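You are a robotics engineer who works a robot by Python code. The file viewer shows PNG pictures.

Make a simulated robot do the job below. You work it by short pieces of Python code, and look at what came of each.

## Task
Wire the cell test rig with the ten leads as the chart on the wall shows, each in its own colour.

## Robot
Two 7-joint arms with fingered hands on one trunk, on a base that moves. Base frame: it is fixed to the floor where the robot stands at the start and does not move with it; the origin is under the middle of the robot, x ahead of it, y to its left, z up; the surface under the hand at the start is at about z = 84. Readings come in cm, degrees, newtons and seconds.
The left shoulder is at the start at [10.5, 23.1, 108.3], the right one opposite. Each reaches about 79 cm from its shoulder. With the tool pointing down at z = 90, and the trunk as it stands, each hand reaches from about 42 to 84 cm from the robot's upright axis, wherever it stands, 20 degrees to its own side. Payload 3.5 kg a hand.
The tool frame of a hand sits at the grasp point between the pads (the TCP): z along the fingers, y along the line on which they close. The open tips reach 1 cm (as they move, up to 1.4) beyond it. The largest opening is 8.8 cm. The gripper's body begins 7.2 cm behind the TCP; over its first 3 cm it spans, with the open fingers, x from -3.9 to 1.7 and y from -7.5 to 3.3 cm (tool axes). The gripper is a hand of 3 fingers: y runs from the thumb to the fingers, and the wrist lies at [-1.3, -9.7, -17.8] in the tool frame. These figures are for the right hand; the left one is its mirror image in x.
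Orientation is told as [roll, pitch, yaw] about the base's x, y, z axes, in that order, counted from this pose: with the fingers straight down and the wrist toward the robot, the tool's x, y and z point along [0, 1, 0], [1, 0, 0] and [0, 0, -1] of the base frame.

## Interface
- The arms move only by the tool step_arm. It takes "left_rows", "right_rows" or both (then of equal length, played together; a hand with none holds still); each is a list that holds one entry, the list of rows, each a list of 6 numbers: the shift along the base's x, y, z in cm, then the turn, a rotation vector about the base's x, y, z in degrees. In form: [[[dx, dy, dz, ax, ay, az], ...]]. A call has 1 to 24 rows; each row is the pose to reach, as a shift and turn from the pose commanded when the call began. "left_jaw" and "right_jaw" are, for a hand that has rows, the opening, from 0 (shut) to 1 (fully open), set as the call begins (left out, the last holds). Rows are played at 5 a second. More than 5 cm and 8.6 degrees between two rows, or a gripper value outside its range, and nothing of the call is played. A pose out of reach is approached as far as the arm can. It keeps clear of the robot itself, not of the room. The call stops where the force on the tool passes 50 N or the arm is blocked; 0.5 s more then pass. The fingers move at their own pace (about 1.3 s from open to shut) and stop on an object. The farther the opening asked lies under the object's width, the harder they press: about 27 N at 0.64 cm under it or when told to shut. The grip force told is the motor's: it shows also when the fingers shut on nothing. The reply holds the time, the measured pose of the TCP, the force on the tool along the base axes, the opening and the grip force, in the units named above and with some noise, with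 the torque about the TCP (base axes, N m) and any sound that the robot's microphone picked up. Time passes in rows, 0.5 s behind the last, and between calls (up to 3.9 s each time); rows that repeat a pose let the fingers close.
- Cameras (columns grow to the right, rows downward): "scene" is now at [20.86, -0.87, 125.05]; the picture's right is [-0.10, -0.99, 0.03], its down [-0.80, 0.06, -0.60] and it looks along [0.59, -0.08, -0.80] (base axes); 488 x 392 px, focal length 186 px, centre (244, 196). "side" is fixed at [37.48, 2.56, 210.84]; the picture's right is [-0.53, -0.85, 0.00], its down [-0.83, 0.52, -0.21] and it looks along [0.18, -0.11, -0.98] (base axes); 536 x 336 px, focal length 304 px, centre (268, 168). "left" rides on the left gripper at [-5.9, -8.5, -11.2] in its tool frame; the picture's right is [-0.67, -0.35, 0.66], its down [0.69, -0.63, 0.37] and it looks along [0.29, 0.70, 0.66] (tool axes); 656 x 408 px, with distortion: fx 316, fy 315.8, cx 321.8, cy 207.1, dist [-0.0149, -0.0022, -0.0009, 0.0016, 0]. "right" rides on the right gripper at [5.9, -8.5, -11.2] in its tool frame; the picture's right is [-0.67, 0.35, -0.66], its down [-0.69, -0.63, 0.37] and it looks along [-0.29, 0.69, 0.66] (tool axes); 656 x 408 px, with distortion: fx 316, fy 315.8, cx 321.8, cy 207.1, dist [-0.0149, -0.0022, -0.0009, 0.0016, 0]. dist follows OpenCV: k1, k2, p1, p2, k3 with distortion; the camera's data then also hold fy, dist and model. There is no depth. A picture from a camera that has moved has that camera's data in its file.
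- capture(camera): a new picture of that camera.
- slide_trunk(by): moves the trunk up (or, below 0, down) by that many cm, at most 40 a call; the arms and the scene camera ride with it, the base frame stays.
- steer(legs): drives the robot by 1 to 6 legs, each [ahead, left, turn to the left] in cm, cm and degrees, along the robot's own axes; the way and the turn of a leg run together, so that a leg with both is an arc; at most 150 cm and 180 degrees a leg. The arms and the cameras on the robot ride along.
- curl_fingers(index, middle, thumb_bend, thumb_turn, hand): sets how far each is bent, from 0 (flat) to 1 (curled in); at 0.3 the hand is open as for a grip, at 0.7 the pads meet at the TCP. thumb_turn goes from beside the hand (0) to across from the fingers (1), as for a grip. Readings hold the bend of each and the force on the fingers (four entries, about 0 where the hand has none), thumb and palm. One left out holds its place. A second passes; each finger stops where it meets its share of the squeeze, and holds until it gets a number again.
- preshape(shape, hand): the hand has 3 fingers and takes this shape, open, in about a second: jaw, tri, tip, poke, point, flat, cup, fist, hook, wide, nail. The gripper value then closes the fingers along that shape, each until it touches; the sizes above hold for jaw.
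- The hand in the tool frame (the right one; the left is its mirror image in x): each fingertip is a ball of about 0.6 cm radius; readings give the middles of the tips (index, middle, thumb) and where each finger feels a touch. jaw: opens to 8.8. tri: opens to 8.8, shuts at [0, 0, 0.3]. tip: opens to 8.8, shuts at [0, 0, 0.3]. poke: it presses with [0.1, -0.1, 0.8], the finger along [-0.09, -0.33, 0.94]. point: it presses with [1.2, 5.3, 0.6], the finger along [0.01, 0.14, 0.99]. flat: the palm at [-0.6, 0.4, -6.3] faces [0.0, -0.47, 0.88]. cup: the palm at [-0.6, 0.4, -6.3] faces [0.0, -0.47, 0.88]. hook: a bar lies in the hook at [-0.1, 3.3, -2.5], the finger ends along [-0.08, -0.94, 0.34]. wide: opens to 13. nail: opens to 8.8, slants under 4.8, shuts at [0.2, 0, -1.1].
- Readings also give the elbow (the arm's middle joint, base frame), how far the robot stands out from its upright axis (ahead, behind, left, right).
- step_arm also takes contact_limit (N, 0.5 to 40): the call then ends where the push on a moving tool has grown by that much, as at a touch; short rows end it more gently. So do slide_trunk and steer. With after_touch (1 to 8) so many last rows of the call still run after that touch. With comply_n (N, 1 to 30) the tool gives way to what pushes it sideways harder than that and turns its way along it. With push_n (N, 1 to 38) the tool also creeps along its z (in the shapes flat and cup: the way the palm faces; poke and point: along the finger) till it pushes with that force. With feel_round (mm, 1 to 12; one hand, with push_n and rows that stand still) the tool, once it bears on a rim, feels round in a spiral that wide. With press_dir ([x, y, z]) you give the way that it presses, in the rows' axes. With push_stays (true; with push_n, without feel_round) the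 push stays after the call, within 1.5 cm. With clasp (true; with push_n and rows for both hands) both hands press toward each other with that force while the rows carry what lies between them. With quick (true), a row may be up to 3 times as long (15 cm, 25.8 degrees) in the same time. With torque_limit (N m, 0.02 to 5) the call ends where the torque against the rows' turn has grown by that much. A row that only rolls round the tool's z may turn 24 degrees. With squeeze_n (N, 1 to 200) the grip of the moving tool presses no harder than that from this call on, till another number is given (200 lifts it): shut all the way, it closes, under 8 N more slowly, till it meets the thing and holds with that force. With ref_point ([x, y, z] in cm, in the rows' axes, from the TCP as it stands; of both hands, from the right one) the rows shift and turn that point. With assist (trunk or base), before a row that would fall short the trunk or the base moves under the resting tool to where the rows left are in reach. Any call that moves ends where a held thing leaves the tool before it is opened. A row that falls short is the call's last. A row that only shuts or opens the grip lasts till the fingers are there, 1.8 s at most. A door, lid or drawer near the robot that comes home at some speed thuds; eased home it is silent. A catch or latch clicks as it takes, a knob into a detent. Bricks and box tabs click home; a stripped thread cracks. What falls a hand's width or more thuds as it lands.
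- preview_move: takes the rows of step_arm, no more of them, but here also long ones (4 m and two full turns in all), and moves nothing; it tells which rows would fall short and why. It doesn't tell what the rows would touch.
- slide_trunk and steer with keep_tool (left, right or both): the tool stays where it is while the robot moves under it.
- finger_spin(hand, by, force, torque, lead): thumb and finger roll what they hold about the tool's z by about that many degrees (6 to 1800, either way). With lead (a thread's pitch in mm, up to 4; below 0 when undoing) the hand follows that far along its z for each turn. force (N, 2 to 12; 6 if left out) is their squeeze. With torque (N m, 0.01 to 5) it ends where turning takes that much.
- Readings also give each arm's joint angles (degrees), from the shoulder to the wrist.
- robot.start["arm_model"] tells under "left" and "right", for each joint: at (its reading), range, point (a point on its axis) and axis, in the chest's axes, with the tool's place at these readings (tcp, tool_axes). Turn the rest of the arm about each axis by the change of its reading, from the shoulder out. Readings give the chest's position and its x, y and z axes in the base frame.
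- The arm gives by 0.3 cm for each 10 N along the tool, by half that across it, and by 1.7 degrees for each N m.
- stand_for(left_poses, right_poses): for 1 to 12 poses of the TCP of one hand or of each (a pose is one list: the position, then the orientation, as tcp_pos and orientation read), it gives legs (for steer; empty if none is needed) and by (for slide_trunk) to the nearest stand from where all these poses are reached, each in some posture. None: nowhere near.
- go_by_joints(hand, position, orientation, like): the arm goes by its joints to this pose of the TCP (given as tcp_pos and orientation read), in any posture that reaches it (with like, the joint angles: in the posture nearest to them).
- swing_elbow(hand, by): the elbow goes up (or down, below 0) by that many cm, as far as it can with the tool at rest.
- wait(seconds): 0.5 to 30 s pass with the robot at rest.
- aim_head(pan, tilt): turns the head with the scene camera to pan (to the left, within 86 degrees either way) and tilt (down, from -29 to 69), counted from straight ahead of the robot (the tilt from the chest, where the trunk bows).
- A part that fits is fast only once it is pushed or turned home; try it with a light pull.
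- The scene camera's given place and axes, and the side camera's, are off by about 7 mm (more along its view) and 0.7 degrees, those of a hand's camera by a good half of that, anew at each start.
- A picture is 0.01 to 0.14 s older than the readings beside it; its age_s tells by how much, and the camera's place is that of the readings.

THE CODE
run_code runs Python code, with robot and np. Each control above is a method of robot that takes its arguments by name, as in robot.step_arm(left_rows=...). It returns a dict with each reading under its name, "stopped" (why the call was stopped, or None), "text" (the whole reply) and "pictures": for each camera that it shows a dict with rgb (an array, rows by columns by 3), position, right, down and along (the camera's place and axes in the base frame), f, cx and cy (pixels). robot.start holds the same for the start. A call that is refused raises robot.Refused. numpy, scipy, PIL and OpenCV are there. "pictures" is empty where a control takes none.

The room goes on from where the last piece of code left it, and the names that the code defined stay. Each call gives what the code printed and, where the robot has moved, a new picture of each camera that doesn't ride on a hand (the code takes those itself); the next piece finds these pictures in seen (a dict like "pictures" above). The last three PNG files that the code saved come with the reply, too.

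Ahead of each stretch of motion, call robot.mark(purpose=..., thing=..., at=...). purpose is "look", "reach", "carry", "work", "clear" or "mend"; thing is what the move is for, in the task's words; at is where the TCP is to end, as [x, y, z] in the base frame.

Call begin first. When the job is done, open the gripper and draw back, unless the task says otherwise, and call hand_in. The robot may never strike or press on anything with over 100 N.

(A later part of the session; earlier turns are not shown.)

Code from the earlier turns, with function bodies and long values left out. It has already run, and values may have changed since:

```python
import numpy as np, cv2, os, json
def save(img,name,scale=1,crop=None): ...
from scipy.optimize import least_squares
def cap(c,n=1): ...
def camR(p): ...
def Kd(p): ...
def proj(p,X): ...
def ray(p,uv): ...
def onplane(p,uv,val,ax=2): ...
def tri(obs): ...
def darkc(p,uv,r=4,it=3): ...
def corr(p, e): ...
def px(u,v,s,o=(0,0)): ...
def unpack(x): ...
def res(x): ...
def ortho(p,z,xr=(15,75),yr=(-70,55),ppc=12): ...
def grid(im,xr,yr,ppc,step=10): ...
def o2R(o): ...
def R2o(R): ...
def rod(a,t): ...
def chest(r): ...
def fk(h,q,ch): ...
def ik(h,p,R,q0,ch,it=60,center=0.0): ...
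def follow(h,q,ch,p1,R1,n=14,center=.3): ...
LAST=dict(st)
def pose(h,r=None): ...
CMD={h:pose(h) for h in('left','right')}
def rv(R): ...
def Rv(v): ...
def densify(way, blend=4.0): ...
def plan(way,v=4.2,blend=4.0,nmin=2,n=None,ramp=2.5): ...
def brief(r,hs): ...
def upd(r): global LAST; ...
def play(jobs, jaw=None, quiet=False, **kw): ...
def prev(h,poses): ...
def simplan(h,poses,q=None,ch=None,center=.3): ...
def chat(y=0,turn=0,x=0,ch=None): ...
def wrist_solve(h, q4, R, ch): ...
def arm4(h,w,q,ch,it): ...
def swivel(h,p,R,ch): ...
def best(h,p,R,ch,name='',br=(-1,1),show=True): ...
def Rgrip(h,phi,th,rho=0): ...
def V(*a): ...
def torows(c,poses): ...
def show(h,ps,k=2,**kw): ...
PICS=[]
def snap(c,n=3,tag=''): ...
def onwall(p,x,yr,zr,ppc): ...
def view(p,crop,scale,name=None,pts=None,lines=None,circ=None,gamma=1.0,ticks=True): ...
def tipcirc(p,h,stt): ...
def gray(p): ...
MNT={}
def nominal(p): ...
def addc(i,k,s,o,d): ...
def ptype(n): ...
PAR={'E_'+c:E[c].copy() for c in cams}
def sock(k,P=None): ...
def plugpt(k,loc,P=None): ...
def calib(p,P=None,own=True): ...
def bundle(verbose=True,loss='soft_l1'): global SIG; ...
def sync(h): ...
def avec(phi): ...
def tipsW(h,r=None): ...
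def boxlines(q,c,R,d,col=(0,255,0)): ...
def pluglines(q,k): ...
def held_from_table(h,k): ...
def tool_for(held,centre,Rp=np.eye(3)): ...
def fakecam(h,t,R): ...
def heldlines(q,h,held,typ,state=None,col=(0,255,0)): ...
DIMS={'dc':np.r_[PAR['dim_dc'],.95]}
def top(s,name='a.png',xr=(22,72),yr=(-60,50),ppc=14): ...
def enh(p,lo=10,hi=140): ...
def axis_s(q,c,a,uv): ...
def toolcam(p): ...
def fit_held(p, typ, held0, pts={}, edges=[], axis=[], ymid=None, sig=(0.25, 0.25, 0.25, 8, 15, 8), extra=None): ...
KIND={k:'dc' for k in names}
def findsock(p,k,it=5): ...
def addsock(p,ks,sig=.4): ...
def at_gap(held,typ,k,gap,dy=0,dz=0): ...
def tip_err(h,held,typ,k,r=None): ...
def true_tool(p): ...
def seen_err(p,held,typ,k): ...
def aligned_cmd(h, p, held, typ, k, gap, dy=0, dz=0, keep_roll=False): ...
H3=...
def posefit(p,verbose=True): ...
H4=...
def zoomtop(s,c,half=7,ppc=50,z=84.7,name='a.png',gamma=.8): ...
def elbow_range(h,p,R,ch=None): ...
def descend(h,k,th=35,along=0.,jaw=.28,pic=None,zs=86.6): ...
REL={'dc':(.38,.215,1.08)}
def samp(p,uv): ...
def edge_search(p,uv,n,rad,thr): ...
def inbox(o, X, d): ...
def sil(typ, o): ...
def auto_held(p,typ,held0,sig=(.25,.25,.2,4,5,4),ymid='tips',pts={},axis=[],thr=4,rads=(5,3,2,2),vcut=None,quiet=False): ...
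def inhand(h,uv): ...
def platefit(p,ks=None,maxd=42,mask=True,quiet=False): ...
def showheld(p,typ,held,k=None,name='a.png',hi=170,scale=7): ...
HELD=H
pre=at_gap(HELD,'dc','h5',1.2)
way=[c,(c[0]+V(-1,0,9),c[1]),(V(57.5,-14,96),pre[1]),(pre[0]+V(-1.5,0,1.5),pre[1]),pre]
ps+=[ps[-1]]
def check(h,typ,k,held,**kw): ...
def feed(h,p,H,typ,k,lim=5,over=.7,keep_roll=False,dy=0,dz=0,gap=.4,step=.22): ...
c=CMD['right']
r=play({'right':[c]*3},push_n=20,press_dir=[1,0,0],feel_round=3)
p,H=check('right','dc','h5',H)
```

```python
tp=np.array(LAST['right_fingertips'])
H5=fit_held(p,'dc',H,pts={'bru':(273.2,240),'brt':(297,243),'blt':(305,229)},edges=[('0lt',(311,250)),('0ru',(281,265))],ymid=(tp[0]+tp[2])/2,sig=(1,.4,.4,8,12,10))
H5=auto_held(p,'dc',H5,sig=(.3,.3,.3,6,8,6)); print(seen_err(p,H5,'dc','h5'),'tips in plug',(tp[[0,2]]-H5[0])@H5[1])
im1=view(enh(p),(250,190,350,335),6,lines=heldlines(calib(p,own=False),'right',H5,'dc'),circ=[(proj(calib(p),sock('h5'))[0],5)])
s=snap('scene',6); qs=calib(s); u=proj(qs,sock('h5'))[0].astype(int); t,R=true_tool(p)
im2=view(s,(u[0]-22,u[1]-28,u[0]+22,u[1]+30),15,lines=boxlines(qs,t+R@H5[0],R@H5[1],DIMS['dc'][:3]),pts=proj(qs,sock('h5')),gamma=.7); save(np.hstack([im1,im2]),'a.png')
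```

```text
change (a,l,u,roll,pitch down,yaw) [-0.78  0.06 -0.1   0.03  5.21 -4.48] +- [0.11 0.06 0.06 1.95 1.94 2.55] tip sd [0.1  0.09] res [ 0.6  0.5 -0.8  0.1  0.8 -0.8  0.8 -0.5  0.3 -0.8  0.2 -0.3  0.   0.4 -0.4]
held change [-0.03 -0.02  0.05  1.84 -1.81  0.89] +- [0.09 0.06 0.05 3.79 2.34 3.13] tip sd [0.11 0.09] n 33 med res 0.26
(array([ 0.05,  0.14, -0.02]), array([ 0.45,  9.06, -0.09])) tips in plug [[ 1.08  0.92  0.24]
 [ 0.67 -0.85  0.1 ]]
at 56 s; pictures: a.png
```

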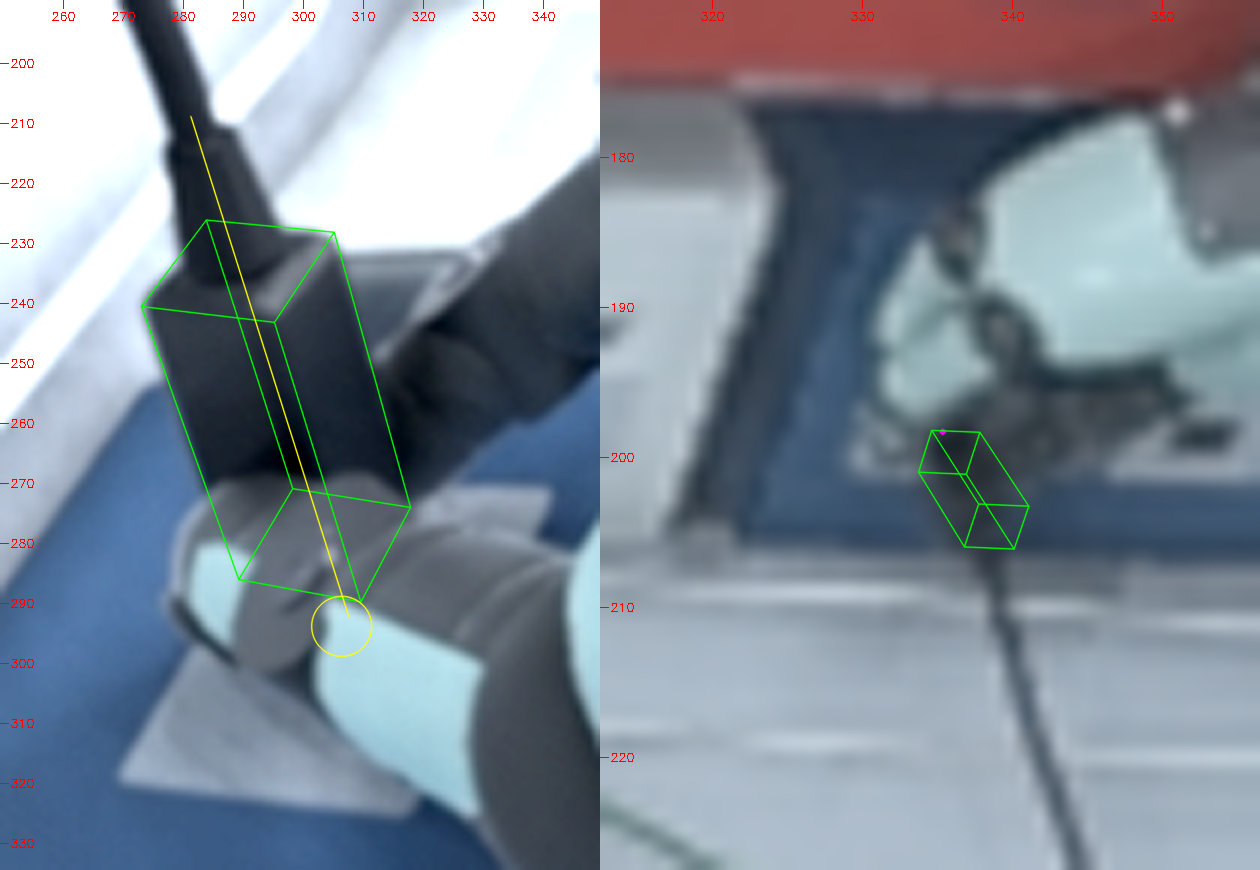

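```python
H=H5; t,R=true_tool(p); Rp=R@H[1]; tip=t+R@H[0]+Rp[:,0]*(DIMS['dc'][0]/2+.85)
c=CMD['right']; off=c[0]-t; dR=Rv([0,-9,0])
tg=(tip+dR@(t-tip)+off+V(-.3,0,0),dR@c[1])
robot.mark(purpose='mend',thing='black lead at network hub 5V, slipped in the grip',at=tg[0].round(1).tolist())
ps=plan([c,tg],n=4,ramp=1); r=play({'right':ps+[ps[-1]]*2}); print(r.get('right_mean force'))
def showheld(p,typ,held,k=None,name='a.png',hi=170,scale=6,y0=200):
    h=p['cam']; x0=255 if h=='right' else 289; q=calib(p,own=False)
    pts=list(p.get('edgepts',[]))+[u for u in p.get('platepts',[])]
    im=view(enh(p,10,hi),(x0,y0,x0+100,350),scale,lines=heldlines(q,h,held,typ,p['state']),circ=[(proj(calib(p),sock(k))[0],5)] if k else None)
    for u in pts: cv2.circle(im,(int((u[0]-x0+.5)*scale),int((u[1]-y0+.5)*scale)),2,(255,0,255),-1)
    if name: save(im,name)
    return im
p,H=check('right','dc','h5',H,rads=(7,5,3,2,2),sig=(.3,.3,.3,5,8,5))
```

```text
right tcp [64.91, -9.95, 88.53] [-31.8, -0.5, 94.6] F [-3.1, -1.6, 0.7] M [0.02, 0.02, -0.05] w 1.09 g 26.5 ff [23.6, 0.1, 0.1, 0.0, 25.8, 0.1]
   q [81.5, 71.4, -69.5, 80.7, -67.9, 52.8, 72.0] elbow [30.51, -30.95, 108.05] tips [[0.06, 0.9, 0.24], [-0.67, -0.04, -4.92], [0.38, -0.86, 0.13]]
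   stopped: None | clock: 57.2 | right joints allow a turn about the tool's z of: [30.0, -220.0]
[-3.29, -1.62, 0.7]
true-reading [ 0.1  -0.03 -0.04] rot [ 0.08  0.05 -0.01] {'mon12': (20, 0.32), 'anU': (20, 0.4), 'an9': (9, 0.09), 'p12': (20, 0.1), 'p19': (14, 0.06), 'p5': (12, 0.16), 'p9': (1, 0.4), 'h5': (2, 0.65), 'h1': (9, 0.08)}
held change [0.01 0.01 0.04 1.4  1.11 0.44] +- [0.1  0.07 0.06 4.57 2.33 3.11] tip sd [0.1  0.08] n 34 med res 0.19
tip error, turn (array([-0.06,  0.14, -0.08]), array([2.07, 1.12, 0.47])) reading-cmd [-0.    0.1  -0.02]
at 57 s; pictures: scene, side, a.png
```

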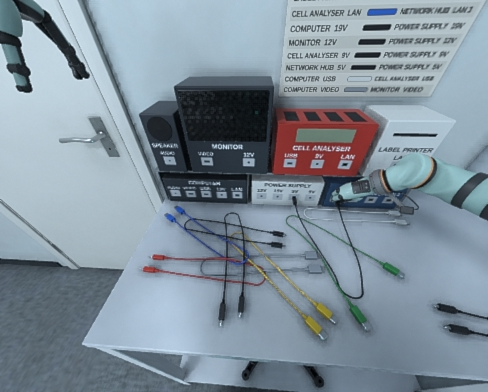

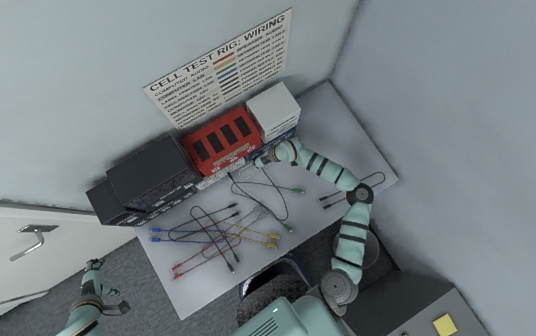

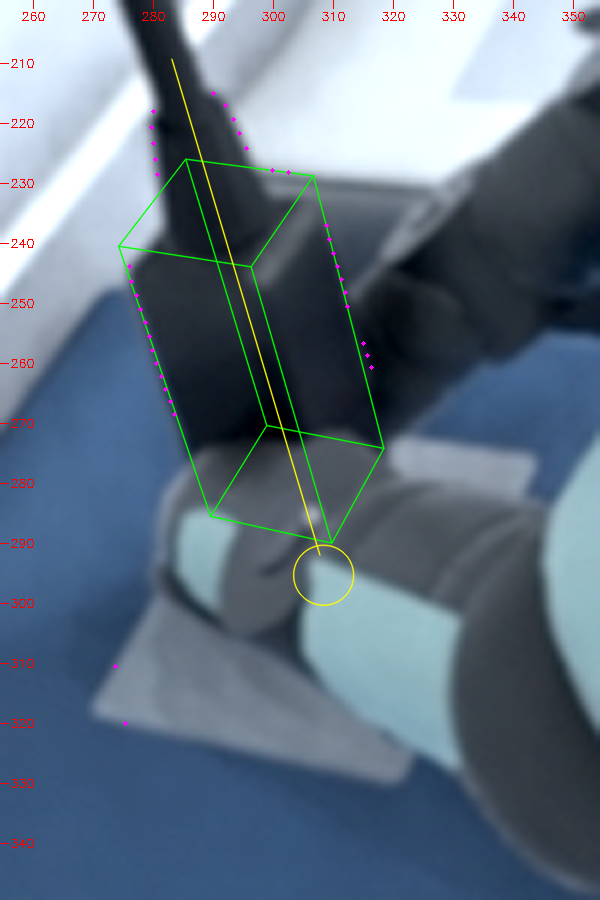

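```python
p=snap('right',12,'h5 mend'); platefit(p,quiet=True); q=calib(p); k='h5'
uv=proj(q,[sock(k)+np.r_[0,np.array(l)*PAR['plate']/2] for l in((1,1),(1,-1),(-1,-1),(-1,1))]); print(uv)
view(enh(p,15,150),(262,205,352,340),9,'a.png',pts=uv)
```

```text
[[344.01 275.04]
 [298.28 268.41]
 [269.7  317.48]
 [321.17 329.1 ]]
at 57 s; pictures: a.png
```

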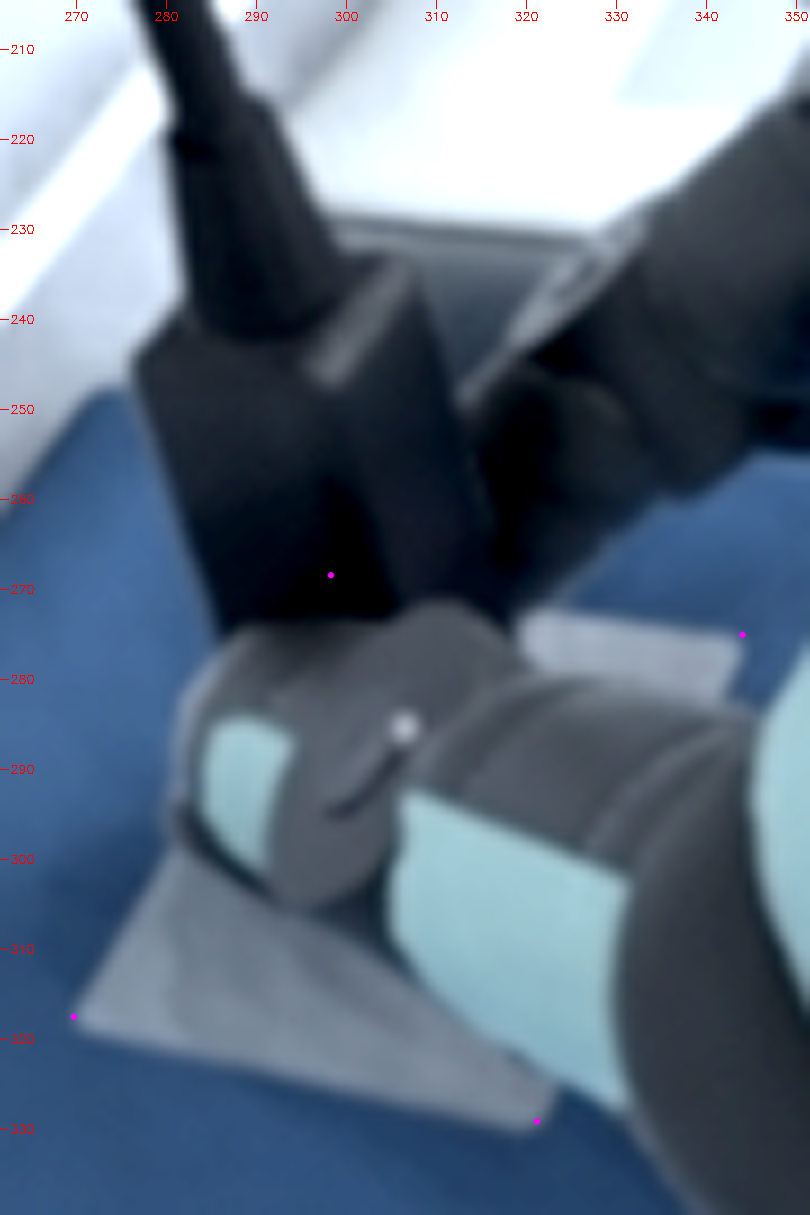

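```python
tp=np.array(LAST['right_fingertips'])
H6=fit_held(p,'dc',H,pts={'bru':(275.6,244.6),'brt':(299.2,248),'blt':(307.3,232)},edges=[('0lt',(312,249)),('0lt',(316,263)),('0ru',(281,260)),('0ru',(285.8,274)),('b0u',(281.5,238))],axis=[(-2.45,(285.6,217.6))],ymid=(tp[0]+tp[2])/2,sig=(1,.4,.4,8,12,10))
print(seen_err(p,H6,'dc','h5'),(tp[[0,2]]-H6[0])@H6[1])
for tag,k in(('in p5','p5'),('in p5 b','p5'),('in p5 c','p5'),('pull p5','p5')):
    pp=[q for q in PICS if q['tag']==tag][-1]; platefit(pp,quiet=True); Ht=auto_held(pp,'dc',H3 if tag!='in p5 c' else H4,quiet=True,rads=(7,5,3,2,2),sig=(.3,.3,.3,8,8,5)); print(tag,seen_err(pp,Ht,'dc',k))
```

```text
change (a,l,u,roll,pitch down,yaw) [ 0.22 -0.01  0.03 -3.25 -0.76 -0.68] +- [0.08 0.06 0.05 1.88 1.37 1.7 ] tip sd [0.08 0.07] res [ 0.6  0.6 -0.8 -0.7  0.4  0.4 -0.1  0.4 -0.4 -0.4 -0.9  0.3  0.5  0.4  0.2 -0.   0.1 -0.4 -0.1 -0.1]
(array([ 0.17,  0.11, -0.03]), array([-1.18,  0.36, -0.19])) [[ 0.84  0.92  0.21]
 [ 0.67 -0.86  0.08]]
in p5 (array([ 0.11, -0.13,  0.17]), array([ 4.28, -1.19, -5.88]))
in p5 b (array([ 0.23, -0.08,  0.12]), array([ 7.78,  0.66, -6.25]))
in p5 c (array([ 0.55, -0.02,  0.1 ]), array([ 6.34,  1.02, -2.03]))
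pull p5 (array([ 0.67, -0.21,  0.15]), array([ 0.02, -2.01, -2.89]))
at 57 s; pictures: none, as the robot has not moved
```

```python
H=H6; c=CMD['right']
robot.mark(purpose='work',thing='black lead into network hub 5V',at=[65.6,-10.1,88.5])
t=(c[0]+V(0,-.1,0),c[1])
r=play({'right':[t]*8},push_n=20,press_dir=[1,0,0]); print(r.get('right_mean force'),r.get('right_touch'))
p=snap('right',8,'h5 push'); platefit(p); q=calib(p)
uv=proj(q,[sock(k)+np.r_[0,np.array(l)*PAR['plate']/2] for k in ['h5'] for l in((1,1),(1,-1),(-1,-1),(-1,1))])
view(enh(p,15,150),(255,195,345,330),8,'a.png',pts=uv)
```

```text
right tcp [65.69, -10.16, 88.56] [-31.6, -0.5, 94.7] F [-14.8, -1.4, 0.6] M [-0.02, 0.06, 0.0] w 1.1 g 27.2 ff [25.1, 0.0, 0.0, 0.1, 26.8, 0.0]
   q [82.1, 69.5, -69.5, 77.2, -67.6, 54.8, 69.9] elbow [31.24, -30.2, 107.7] tips [[0.06, 0.9, 0.24], [-0.67, -0.04, -4.92], [0.38, -0.86, 0.13]]
   stopped: None | clock: 59.1 | right joints allow a turn about the tool's z of: [30.0, -220.0] | heard: snap
[-11.85, -1.33, 0.36] [[0.07, 0.63, 0.18], None, [0.41, -0.48, 0.12]]
true-reading [-0.02  0.12  0.01] rot [0.16 0.1  0.04] {'mon12': (20, 0.35), 'anU': (20, 0.44), 'an9': (13, 0.17), 'p12': (17, 0.11), 'p19': (13, 0.11), 'p5': (15, 0.13), 'p9': (8, 0.25), 'h5': (2, 0.63), 'h1': (10, 0.11)}
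at 59 s; pictures: scene, side, a.png
```

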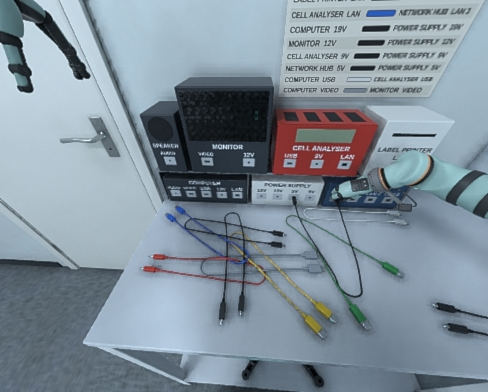

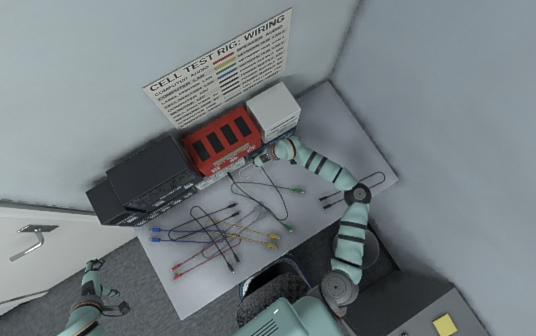

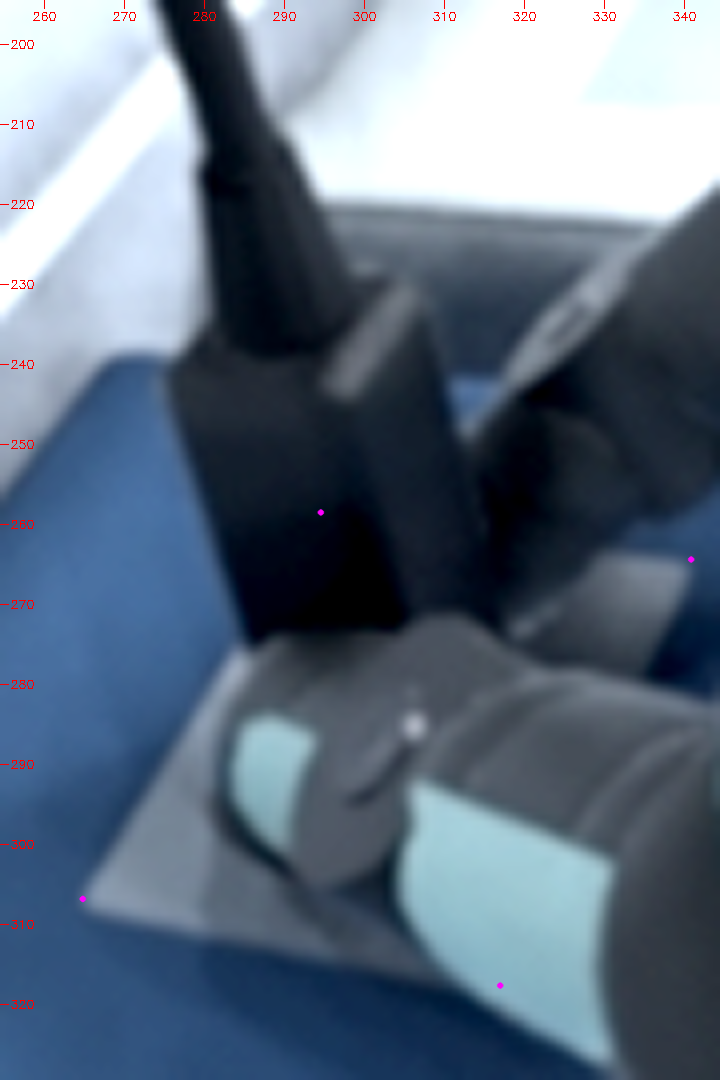

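```python
tp=np.array(LAST['right_fingertips'])
H7=fit_held(p,'dc',H,pts={'bru':(274.3,241.8),'brt':(298,245.3),'blt':(306.8,229)},edges=[('0lt',(311.5,249)),('0lt',(315.6,263)),('0ru',(280.8,260)),('0ru',(285.3,274))],axis=[(-2.45,(285.2,214))],ymid=(tp[0]+tp[2])/2,sig=(1,.4,.4,8,12,10))
print(seen_err(p,H7,'dc','h5'))
def tug(h):
    x0=LAST[h+'_tcp_pos'][0]; c=CMD[h]
    r=play({h:[c]*5},push_n=3,press_dir=[-1,0,0],quiet=True); print('pull',r[h+'_wrist_force'],'moved',round(LAST[h+'_tcp_pos'][0]-x0,2),[l for l in r['text'].split('\n') if 'heard' in l]); return r
r=tug('right')
s=snap('scene',6); top(s,'a.png',xr=(24,70),yr=(-32,48),ppc=18)
```

```text
change (a,l,u,roll,pitch down,yaw) [-0.27 -0.04  0.01  0.23  2.36  2.27] +- [0.11 0.07 0.05 1.82 1.65 2.3 ] tip sd [0.08 0.06] res [ 0.4 -0.2 -0.3 -0.7  0.1 -0.2 -0.6  0.7  0.1 -0.2 -0.2  0.9  0.4 -0.3 -0.1  0.   0.   0.2  0.2]
(array([ 0.55,  0.1 , -0.05]), array([-0.88,  2.99,  2.22]))
pull [2.0, -1.8, -2.3] moved -0.43 []
at 60 s; pictures: scene, side, a.png
```

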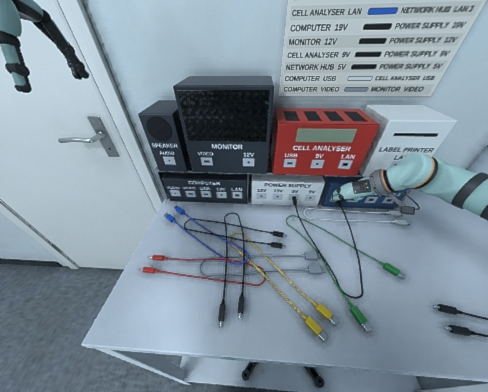

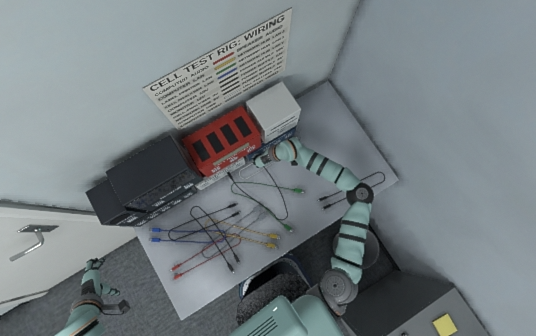

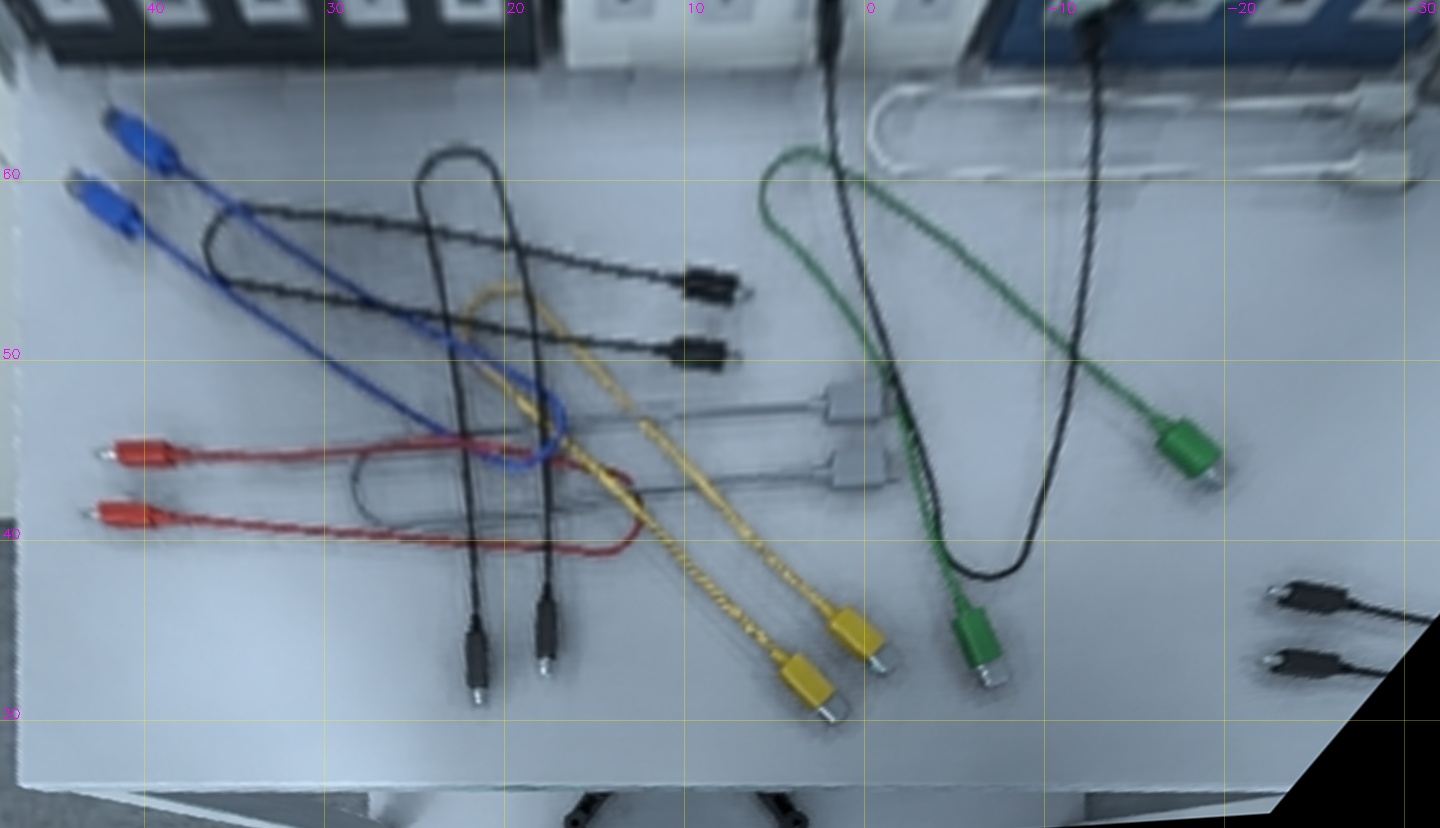

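```python
c=CMD['right']; tg=(V(52,-6,98),Rgrip('right',5,30))
robot.mark(purpose='clear',thing='black lead at network hub 5V',at=tg[0].tolist())
way=[c,(c[0]+V(-2.4,0,3.2),c[1]),tg]
ps=[c,c]+plan(way,blend=4,v=3.8)
r=play({'right':ps},jaw={'right':.45})
p=snap('right',8,'pile'); q=calib(p); view(p,(0,0,656,408),2,'a.png')
u=proj(q,[48,20,84.5])[0]; print(u,proj(q,sock('h5')))
def seatlines(q,k,typ):
    d=DIMS[typ]; return boxlines(q,sock(k)-V(d[0]/2,0,0),np.eye(3),d[:3])
```

```text
right tcp [51.88, -5.86, 98.05] [-30.1, 0.3, 95.1] F [-0.3, -0.5, 0.2] M [0.0, 0.0, 0.0] w 3.84 g 0.1 ff [0.0, 0.0, 0.0, 0.0, 0.0, 0.0]
   q [89.8, 91.5, -67.2, 117.1, -75.9, 51.2, 101.8] elbow [22.78, -35.11, 114.41] tips [[0.0, 2.47, 0.28], [-0.75, -0.33, -4.04], [0.04, -2.63, 0.31]]
   stopped: None | clock: 63.7 | right joints allow a turn about the tool's z of: [20.0, -230.0]
[289.57  80.76] [[213.4  439.26]]
at 64 s; pictures: scene, side, a.png
```

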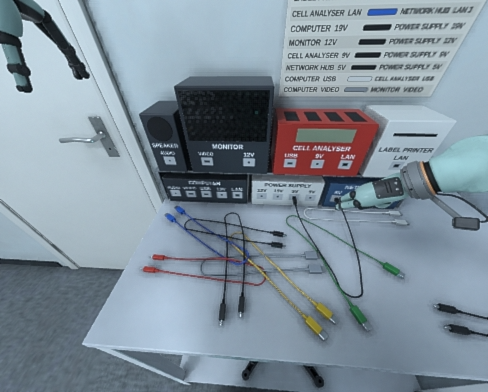

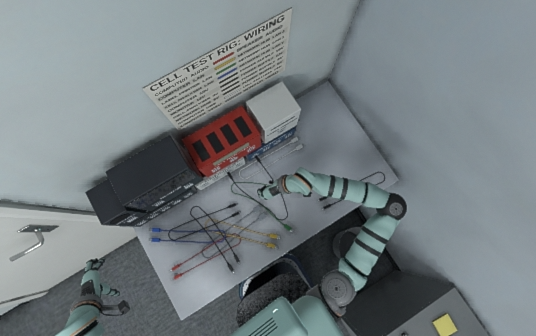

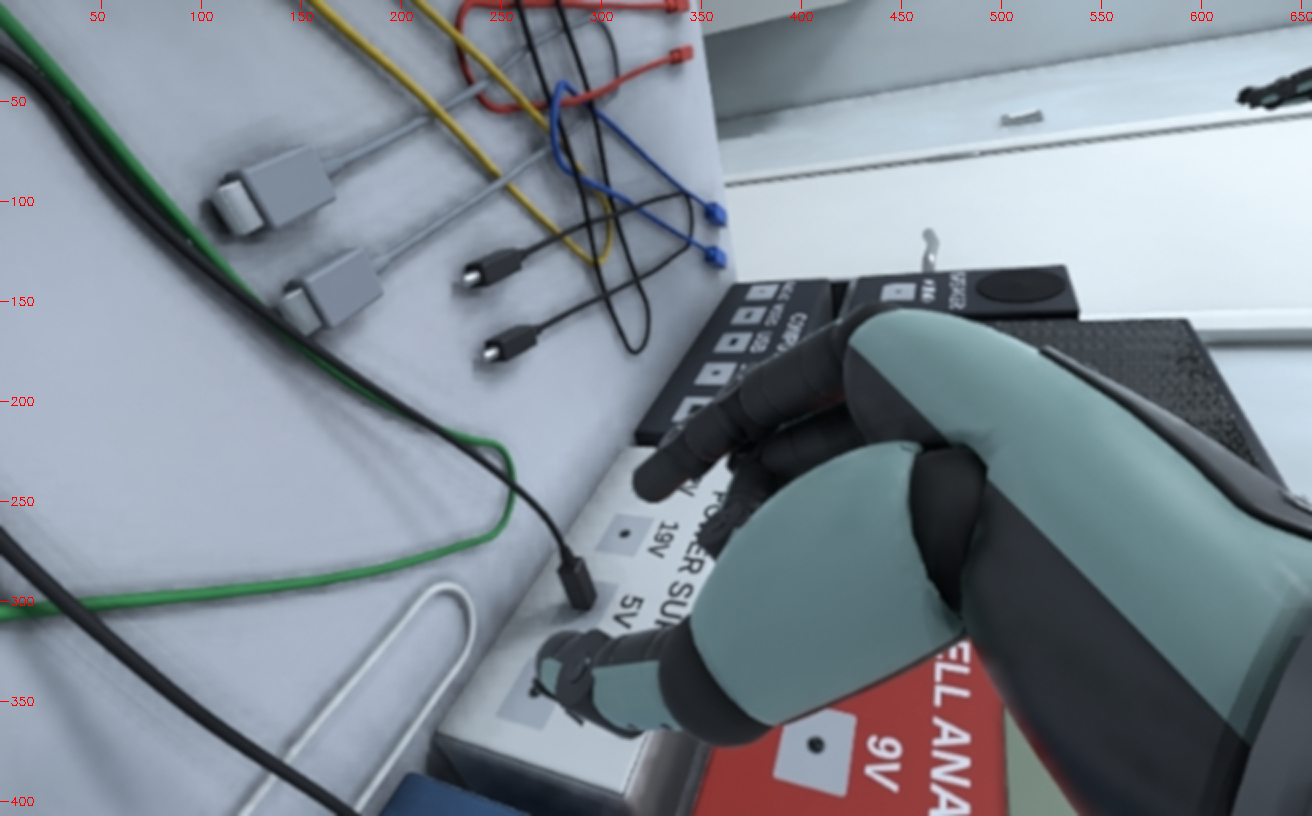

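```python
p=snap('right',16,'pile'); platefit(p,quiet=True); q=calib(p)
im1=view(p,(215,0,355,185),6,gamma=.8)
im2=view(p,(265,255,315,320),8,lines=seatlines(q,'p5','dc'),gamma=.7); im2=np.vstack([im2,np.zeros((im1.shape[0]-im2.shape[0],im2.shape[1],3),np.uint8)])
save(np.hstack([im1,im2]),'a.png')
```

```text
at 64 s; pictures: a.png
```

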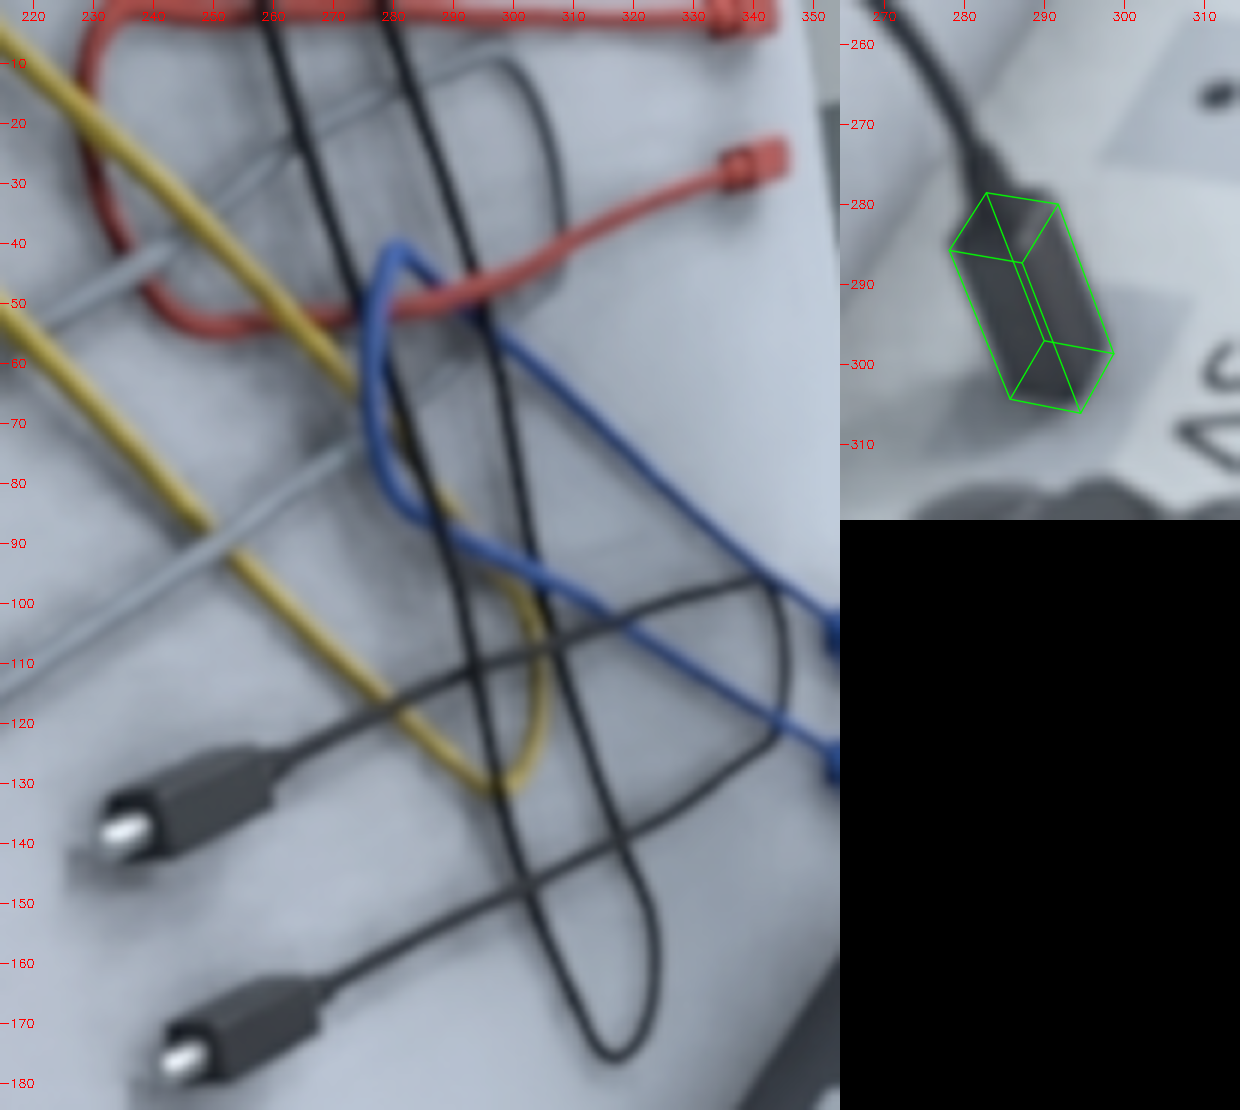

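```python
def auto_table(p,k,rads=(6,4,2,2),thr=5,quiet=False,free_z=False):
    typ=ptype(k); q=calib(p); x0=PAR['pl_'+k].copy(); x=x0.copy(); d=DIMS[typ][:3]; H,W=p['rgb'].shape[:2]
    mk=lambda x:(V(x[0],x[1],PAR['zt'][0]+d[2]/2),Rv([0,0,x[2]]))
    for rad in rads:
        c,R=mk(x); X,Tn=sil(typ,R.T@(q['position']-c)); uv=proj(q,c+X@R.T); t=proj(q,c+(X+.05*Tn)@R.T)-uv; t/=np.linalg.norm(t,axis=1,keepdims=True); n=np.c_[-t[:,1],t[:,0]]
        off,ok,m=edge_search(p,uv,n,rad,thr); ok&=(uv[:,0]>5)&(uv[:,0]<W-5)&(uv[:,1]>5)&(uv[:,1]<H-5); tg=uv+off[:,None]*n
        def res(x): c,R=mk(x); return ((proj(q,c+X[ok]@R.T)-tg[ok])*n[ok]).sum(1)/.7
        def full(x): r=res(x); return np.r_[np.sign(r)*np.sqrt(np.log1p(r*r)),(x-x0)/V(.6,.6,8)]
        x=least_squares(full,x).x
    PAR['pl_'+k]=x; p['edgepts']=tg[ok]
    if not quiet: print(k,x,'change',x-x0,'n',ok.sum(),'med',np.median(np.abs(res(x))).round(2))
PAR['pl_B1']=V(54.1,8.4,-99); PAR['pl_B2']=V(50.35,9.1,-95)
auto_table(p,'B1'); auto_table(p,'B2')
x,y,phi=PAR['pl_B2']; Rg=Rgrip('right',phi,35); hov=(V(x,y,91.5)-1.5*avec(phi),Rg)
b=best('right',*hov,chest(LAST),'B2'); q0=np.array(LAST['right_joint angles'])
def jpath(h,q0,q1,n=10):
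    for s_ in np.linspace(0,1,n+1):
        t,R,pts,_=fk(h,q0+(q1-q0)*s_,chest(LAST)); print('tcp',t.round(0),'cam',(t+R@MNT[h][0]).round(0),'wr',pts[5].round(0),'el',pts[3].round(0))
jpath('right',q0,b[-1][1])
```

```text
B1 [ 53.88   8.39 -99.37] change [-0.22 -0.01 -0.37] n 55 med 0.53
B2 [ 50.16   9.04 -94.48] change [-0.19 -0.06  0.52] n 57 med 0.58
B2 r | m43 [126, 26, -103, 100, 117, -119, 129] el[38, -5, 120] J7 96..152 | m32 [136, 23, -115, 99, -126, 102, -121] el[36, -2, 124] J7 -138..-111
tcp [51. -6. 98.] cam [ 42. -15. 105.] wr [ 44. -16. 114.] el [ 23. -35. 114.]
tcp [ 52.   2. 102.] cam [ 43.  -9. 105.] wr [ 46. -13. 114.] el [ 26. -34. 114.]
tcp [ 54.   8. 105.] cam [ 44.  -3. 106.] wr [ 47.  -9. 113.] el [ 29. -32. 114.]
tcp [ 56.  12. 108.] cam [ 45.   3. 108.] wr [ 48.  -5. 112.] el [ 32. -29. 114.]
tcp [ 59.  15. 108.] cam [ 46.   8. 109.] wr [ 48.  -1. 112.] el [ 34. -26. 115.]
tcp [ 61.  17. 106.] cam [ 47.  12. 109.] wr [ 48.   3. 111.] el [ 36. -23. 115.]
tcp [ 62.  18. 102.] cam [ 48.  16. 108.] wr [ 47.   7. 111.] el [ 37. -20. 116.]
tcp [61. 17. 97.] cam [ 48.  19. 106.] wr [ 46.  10. 110.] el [ 38. -16. 117.]
tcp [58. 15. 94.] cam [ 47.  21. 103.] wr [ 45.  14. 109.] el [ 39. -13. 118.]
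tcp [54. 13. 92.] cam [ 45.  22. 100.] wr [ 43.  17. 108.] el [ 39.  -9. 119.]
tcp [50. 11. 92.] cam [43. 22. 97.] wr [ 41.  20. 107.] el [ 38.  -5. 120.]
at 64 s; pictures: none, as the robot has not moved
```

```python
def jmax(h,q0,q1):
    T=np.array([np.r_[(f:=fk(h,q0+(q1-q0)*s_,chest(LAST)))[0],f[0]+f[1]@MNT[h][0],f[2][3]] for s_ in np.linspace(0,1,21)])
    return 'max x %.1f min z %.1f cam z %.1f elbow y %.0f..%.0f'%(T[:,0].max(),T[:,2].min(),T[:,5].min(),T[:,7].min(),T[:,7].max())
for e in((46,10,93),(44,10,94),(42,9,95)):
    o=[x for x in swivel('right',V(*e),Rg,chest(LAST)) if x[0]>12 and x[1][5]<0 and x[2][2]>100]; o.sort(key=lambda x:x[2][2])
    for x in o[::3]: print(e,'m%.0f'%x[0],x[1].round(),jmax('right',q0,x[1]))
```

```text
(46, 10, 93) m18 [ 118.   29.  -90.  109.  131. -146.  151.] max x 61.0 min z 92.7 cam z 98.8 elbow y -35..-8
(46, 10, 93) m35 [ 134.   27. -107.  109.  123. -115.  135.] max x 57.2 min z 92.6 cam z 98.8 elbow y -35..-4
(46, 10, 93) m20 [ 150.   19. -123.  108.  123.  -89.  122.] max x 52.2 min z 92.2 cam z 98.8 elbow y -35..1
(44, 10, 94) m13 [ 119.   30.  -88.  112.  138. -151.  158.] max x 59.7 min z 93.5 cam z 99.8 elbow y -35..-7
(44, 10, 94) m32 [ 136.   27. -105.  112.  126. -117.  138.] max x 55.8 min z 93.6 cam z 99.8 elbow y -35..-4
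(44, 10, 94) m18 [ 152.   20. -121.  112.  125.  -90.  125.] max x 51.5 min z 93.2 cam z 99.8 elbow y -35..1
(42, 9, 95) m17 [ 126.   31.  -93.  117.  136. -141.  155.] max x 57.0 min z 94.4 cam z 100.8 elbow y -35..-7
(42, 9, 95) m27 [ 143.   28. -109.  117.  127. -110.  137.] max x 52.8 min z 94.5 cam z 100.8 elbow y -35..-4
at 64 s; pictures: none, as the robot has not moved
```

```python
hov=(V(x_:=PAR['pl_B2'][0],PAR['pl_B2'][1],92)-1.8*avec(PAR['pl_B2'][2]),Rg)
o=[x for x in swivel('right',*hov,chest(LAST)) if x[0]>12 and x[1][5]<0]; like=min(o,key=lambda x:abs(x[1][0]-141))[1]; print(like.round(),jmax('right',q0,like))
robot.mark(purpose='reach',thing='black lead on top of the pile, first plug (19V)',at=hov[0].round(1).tolist())
r=upd(robot.go_by_joints(hand='right',position=hov[0].tolist(),orientation=R2o(hov[1]).tolist(),like=like.tolist())); CMD['right']=hov; brief(r,['right'])
def hovercheck(h,k,others=(),name='a.png',gamma=.7):
    p=snap(h,6,'hover '+k); auto_table(p,k); q=calib(p); u=proj(q,plugpt(k,(0,0,0)))[0].astype(int)
    x0,y0=np.clip(u[0]-70,0,656-150),np.clip(u[1]-65,0,408-130)
    view(p,(x0,y0,x0+150,y0+130),5,name,gamma=gamma,lines=pluglines(q,k),pts=p['edgepts']); return p
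p=hovercheck('right','B2')
```

```text
[ 142.   20. -121.   99.  119.  -94.  119.] max x 57.6 min z 91.5 cam z 97.8 elbow y -35..-0
right tcp [50.22, 10.75, 92.01] [-35.0, 0.1, -4.7] F [0.3, 0.6, 0.7] M [-0.01, -0.01, -0.03] w 3.85 g 0.0 ff [0.1, 0.0, 0.2, 0.0, 0.0, 0.0]
   q [143.5, 19.5, -121.6, 99.7, 120.2, -92.8, 118.7] elbow [33.49, 0.15, 126.36] tips [[-0.05, 2.54, 0.33], [-0.74, -0.27, -3.85], [0.04, -2.63, 0.31]]
   stopped: None | clock: 67.8
B2 [ 50.04   9.28 -98.29] change [-0.12  0.25 -3.8 ] n 63 med 0.57
at 68 s; pictures: scene, side, a.png
```

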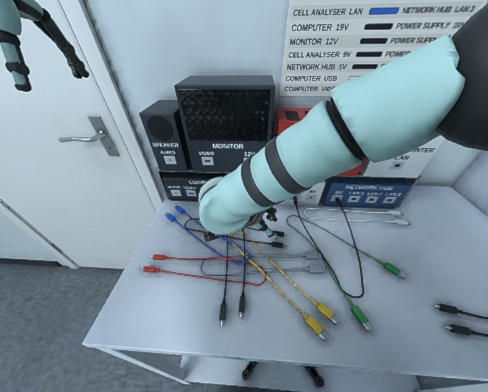

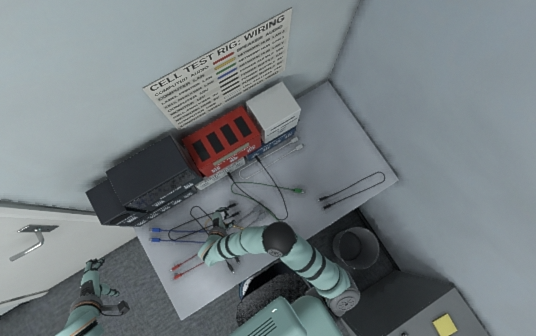

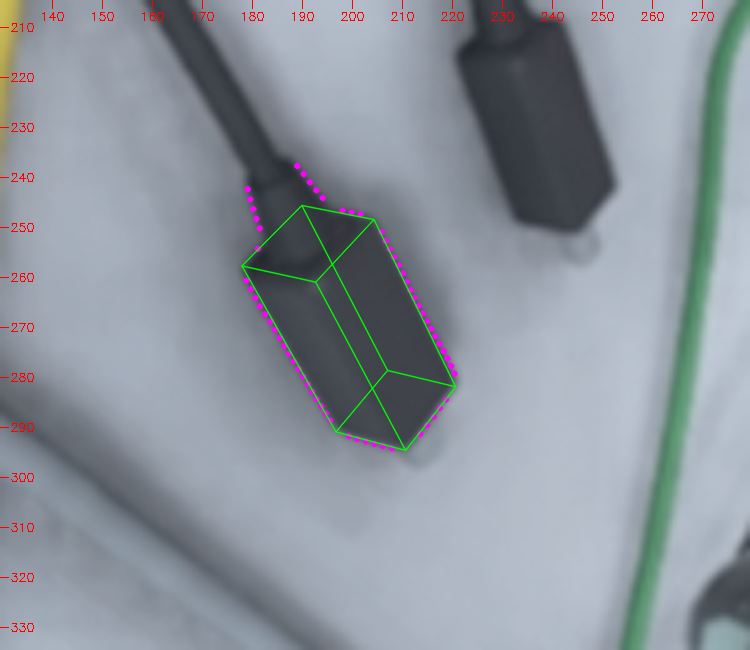

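```python
PAR['pl_B2']=V(50.07,9.22,-96.5)
def grab(h,k,th=35,along=0.,jaw=.34,label=''):
    typ=ptype(k); x,y,phi=PAR['pl_'+k]
    robot.mark(purpose='reach',thing=label,at=[round(x,1),round(y,1),85.0])
    r=descend(h,k,th,along,jaw)
    if abs(tipsW(h)[[0,2],2].min()-84.78)>.35: print('!! unexpected height'); return None,None
    c=CMD[h]; r=play({h:[c,c,c]},jaw={h:0}); print(r.get(h+'_touch'))
    p=snap(h,6,'closed '+k); H=auto_held(p,typ,held_from_table(h,k),sig=(.3,.25,.2,2,2,3),rads=(7,5,3,2,2)); tp=np.array(LAST[h+'_fingertips'])[[0,2]]
    print('tips in plug',((tp-H[0])@H[1]).round(2).tolist()); showheld(p,typ,H,scale=5); return p,H
p,H=grab('right','B2',label='black lead on top of the pile, first plug (19V)')
```

```text
right tcp [50.2, 9.23, 85.0] [-35.2, -0.2, -6.2] F [0.0, 0.4, -0.2] M [0.0, 0.01, 0.02] w 3.1 g 0.1 ff [0.1, 0.0, 0.0, 0.0, 0.1, 0.0]
   q [136.6, 14.9, -126.1, 99.6, 113.5, -88.9, 125.8] elbow [35.79, 1.42, 121.96] tips [[-0.04, 2.12, 0.28], [-0.79, -0.27, -3.88], [0.0, -2.19, 0.26]]
   stopped: stopped in row 15 (right hand): the force on the tool changed by as much as was asked; the commanded pose now lies on the row's line, as far along as the tool got | clock: 71.6 | right joints allow a turn about the tool's z of: [0.0, -140.0] | stopped in row 15 (right hand): the force on the tool changed by as much as was asked; the commanded pose now lies on the row's line, as far along as the tool got
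aim [50.09  9.39  0.  ] tips [[52.29, 8.81, 84.8], [48.01, 9.32, 84.78]]
right tcp [50.06, 9.34, 85.0] [-35.2, -0.2, -6.2] F [0.7, 0.0, 0.1] M [-0.02, -0.04, 0.01] w 0.42 g 14.3 ff [15.7, 0.0, 0.0, 0.0, 15.0, 0.1]
   q [136.6, 14.8, -126.2, 99.7, 113.5, -88.9, 125.9] elbow [35.79, 1.42, 121.96] tips [[0.09, 0.67, 0.4], [-0.66, -0.31, -4.13], [-0.08, -1.2, 0.37]]
   stopped: None | clock: 73.0 | right joints allow a turn about the tool's z of: [0.0, -140.0]
[[0.1, 0.41, 0.38], None, [0.0, -0.79, 0.28]]
held change [-0.29 -0.34 -0.03  0.68  0.98 -0.46] +- [0.08 0.05 0.04 1.85 1.44 1.92] tip sd [0.08 0.06] n 35 med res 0.65
tips in plug [[0.32, 0.99, -0.08], [0.47, -0.87, 0.06]]
at 73 s; pictures: scene, side, a.png
```

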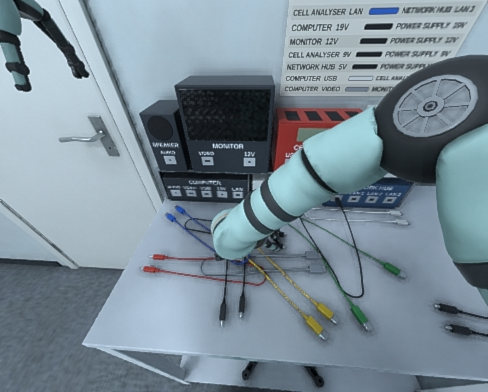

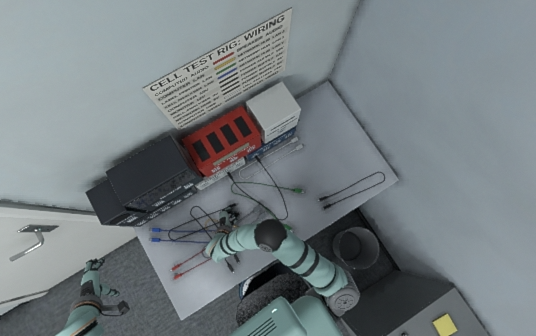

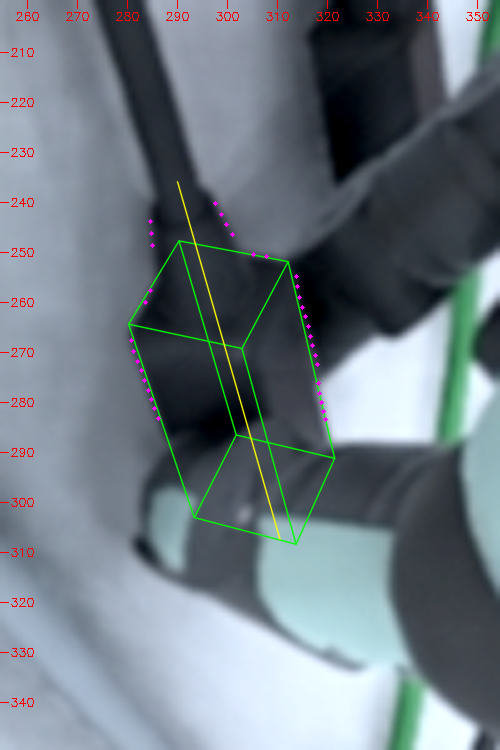

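```python
ph=[q for q in PICS if q['tag']=='hover B2'][-1]; platefit(ph); q=calib(ph); print(proj(q,[sock('p5'),sock('h5')]))
def seatview(p,ks,half=26,scale=7,name='a.png',gamma=.7):
    q=calib(p); ims=[]
    for k in ks:
        typ=KIND[k]; u=proj(q,sock(k)-V(1.2,0,0))[0].astype(int); Hh,Ww=p['rgb'].shape[:2]
        x0,y0=np.clip(u[0]-half,0,Ww-2*half),np.clip(u[1]-half,0,Hh-2*half)
        ims.append(np.vstack([view(p,(x0,y0,x0+2*half,y0+2*half),scale,gamma=gamma,ticks=False),view(p,(x0,y0,x0+2*half,y0+2*half),scale,lines=seatlines(q,k,typ),gamma=gamma,ticks=False)]))
    save(np.hstack(ims),name)
seatview(ph,['p5','h5'])
def fit_dims(items,typ):
    # items: (pic, name); joint fit of size and each pose
    d0=DIMS[typ].copy(); r0=np.array(REL[typ]); data=[]
    for p,k in items:
        q=calib(p); x=PAR['pl_'+k]; c,R=V(x[0],x[1],PAR['zt'][0]+d0[2]/2),Rv([0,0,x[2]]); X,Tn=sil(typ,R.T@(q['position']-c)); body=X[:,0]>=-d0[0]/2-1e-6; X,Tn=X[body],Tn[body]
        uv=proj(q,c+X@R.T); t=proj(q,c+(X+.05*Tn)@R.T)-uv; t/=np.linalg.norm(t,axis=1,keepdims=True); n=np.c_[-t[:,1],t[:,0]]
        off,ok,m=edge_search(p,uv,n,3,5); data.append((q,x.copy(),X[ok]/d0[:3],(uv+off[:,None]*n)[ok],n[ok]))
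    def res(v):
        r=[]
        for j,(q,x,Xn,tg,n) in enumerate(data):
            e=v[3+6*j:9+6*j]; c=V(x[0]+e[0],x[1]+e[1],PAR['zt'][0]+v[2]/2+e[3]); R=Rv([0,0,x[2]+e[2]])@Rv([e[4],e[5],0])
            w=((proj(q,c+(Xn*v[:3])@R.T)-tg)*n).sum(1)/.5; r+=list(np.sign(w)*np.sqrt(np.log1p(w*w)))+[e[3]/.1,e[4]/1.5,e[5]/1.5]
        return np.array(r)
    s=least_squares(res,np.r_[d0[:3],np.zeros(6*len(items))]); print('dims',s.x[:3],'+-',np.sqrt(np.diag(np.linalg.pinv(s.jac.T@s.jac)))[:3],s.x[3:].reshape(-1,6)); return s.x[:3]
T_=lambda t:[q for q in PICS if q['tag']==t][-1]
PAR['pl_B2']=V(50.04,9.28,-98.3); fit_dims([(ph,'B2'),(T_('hover C1'),'C1b'),(PICS[4],'C2')],'dc')
```

```text
true-reading [ 0.05 -0.05  0.02] rot [-0.08  0.06  0.05] {'mon12': (7, 0.21), 'anU': (10, 0.27), 'p12': (20, 0.17), 'p19': (20, 0.14), 'p5': (14, 0.18)}
[[349.82 179.01]
 [363.87 259.55]]
dims [2.8  1.06 1.04] +- [0.04 0.02 0.02] [[ 0.08 -0.09  1.48 -0.    0.08  0.29]
 [ 0.11  0.05  0.31 -0.07  0.48 -0.84]
 [ 0.02 -0.06 -0.62  0.06 -1.31  0.2 ]]
at 73 s; pictures: a.png
```

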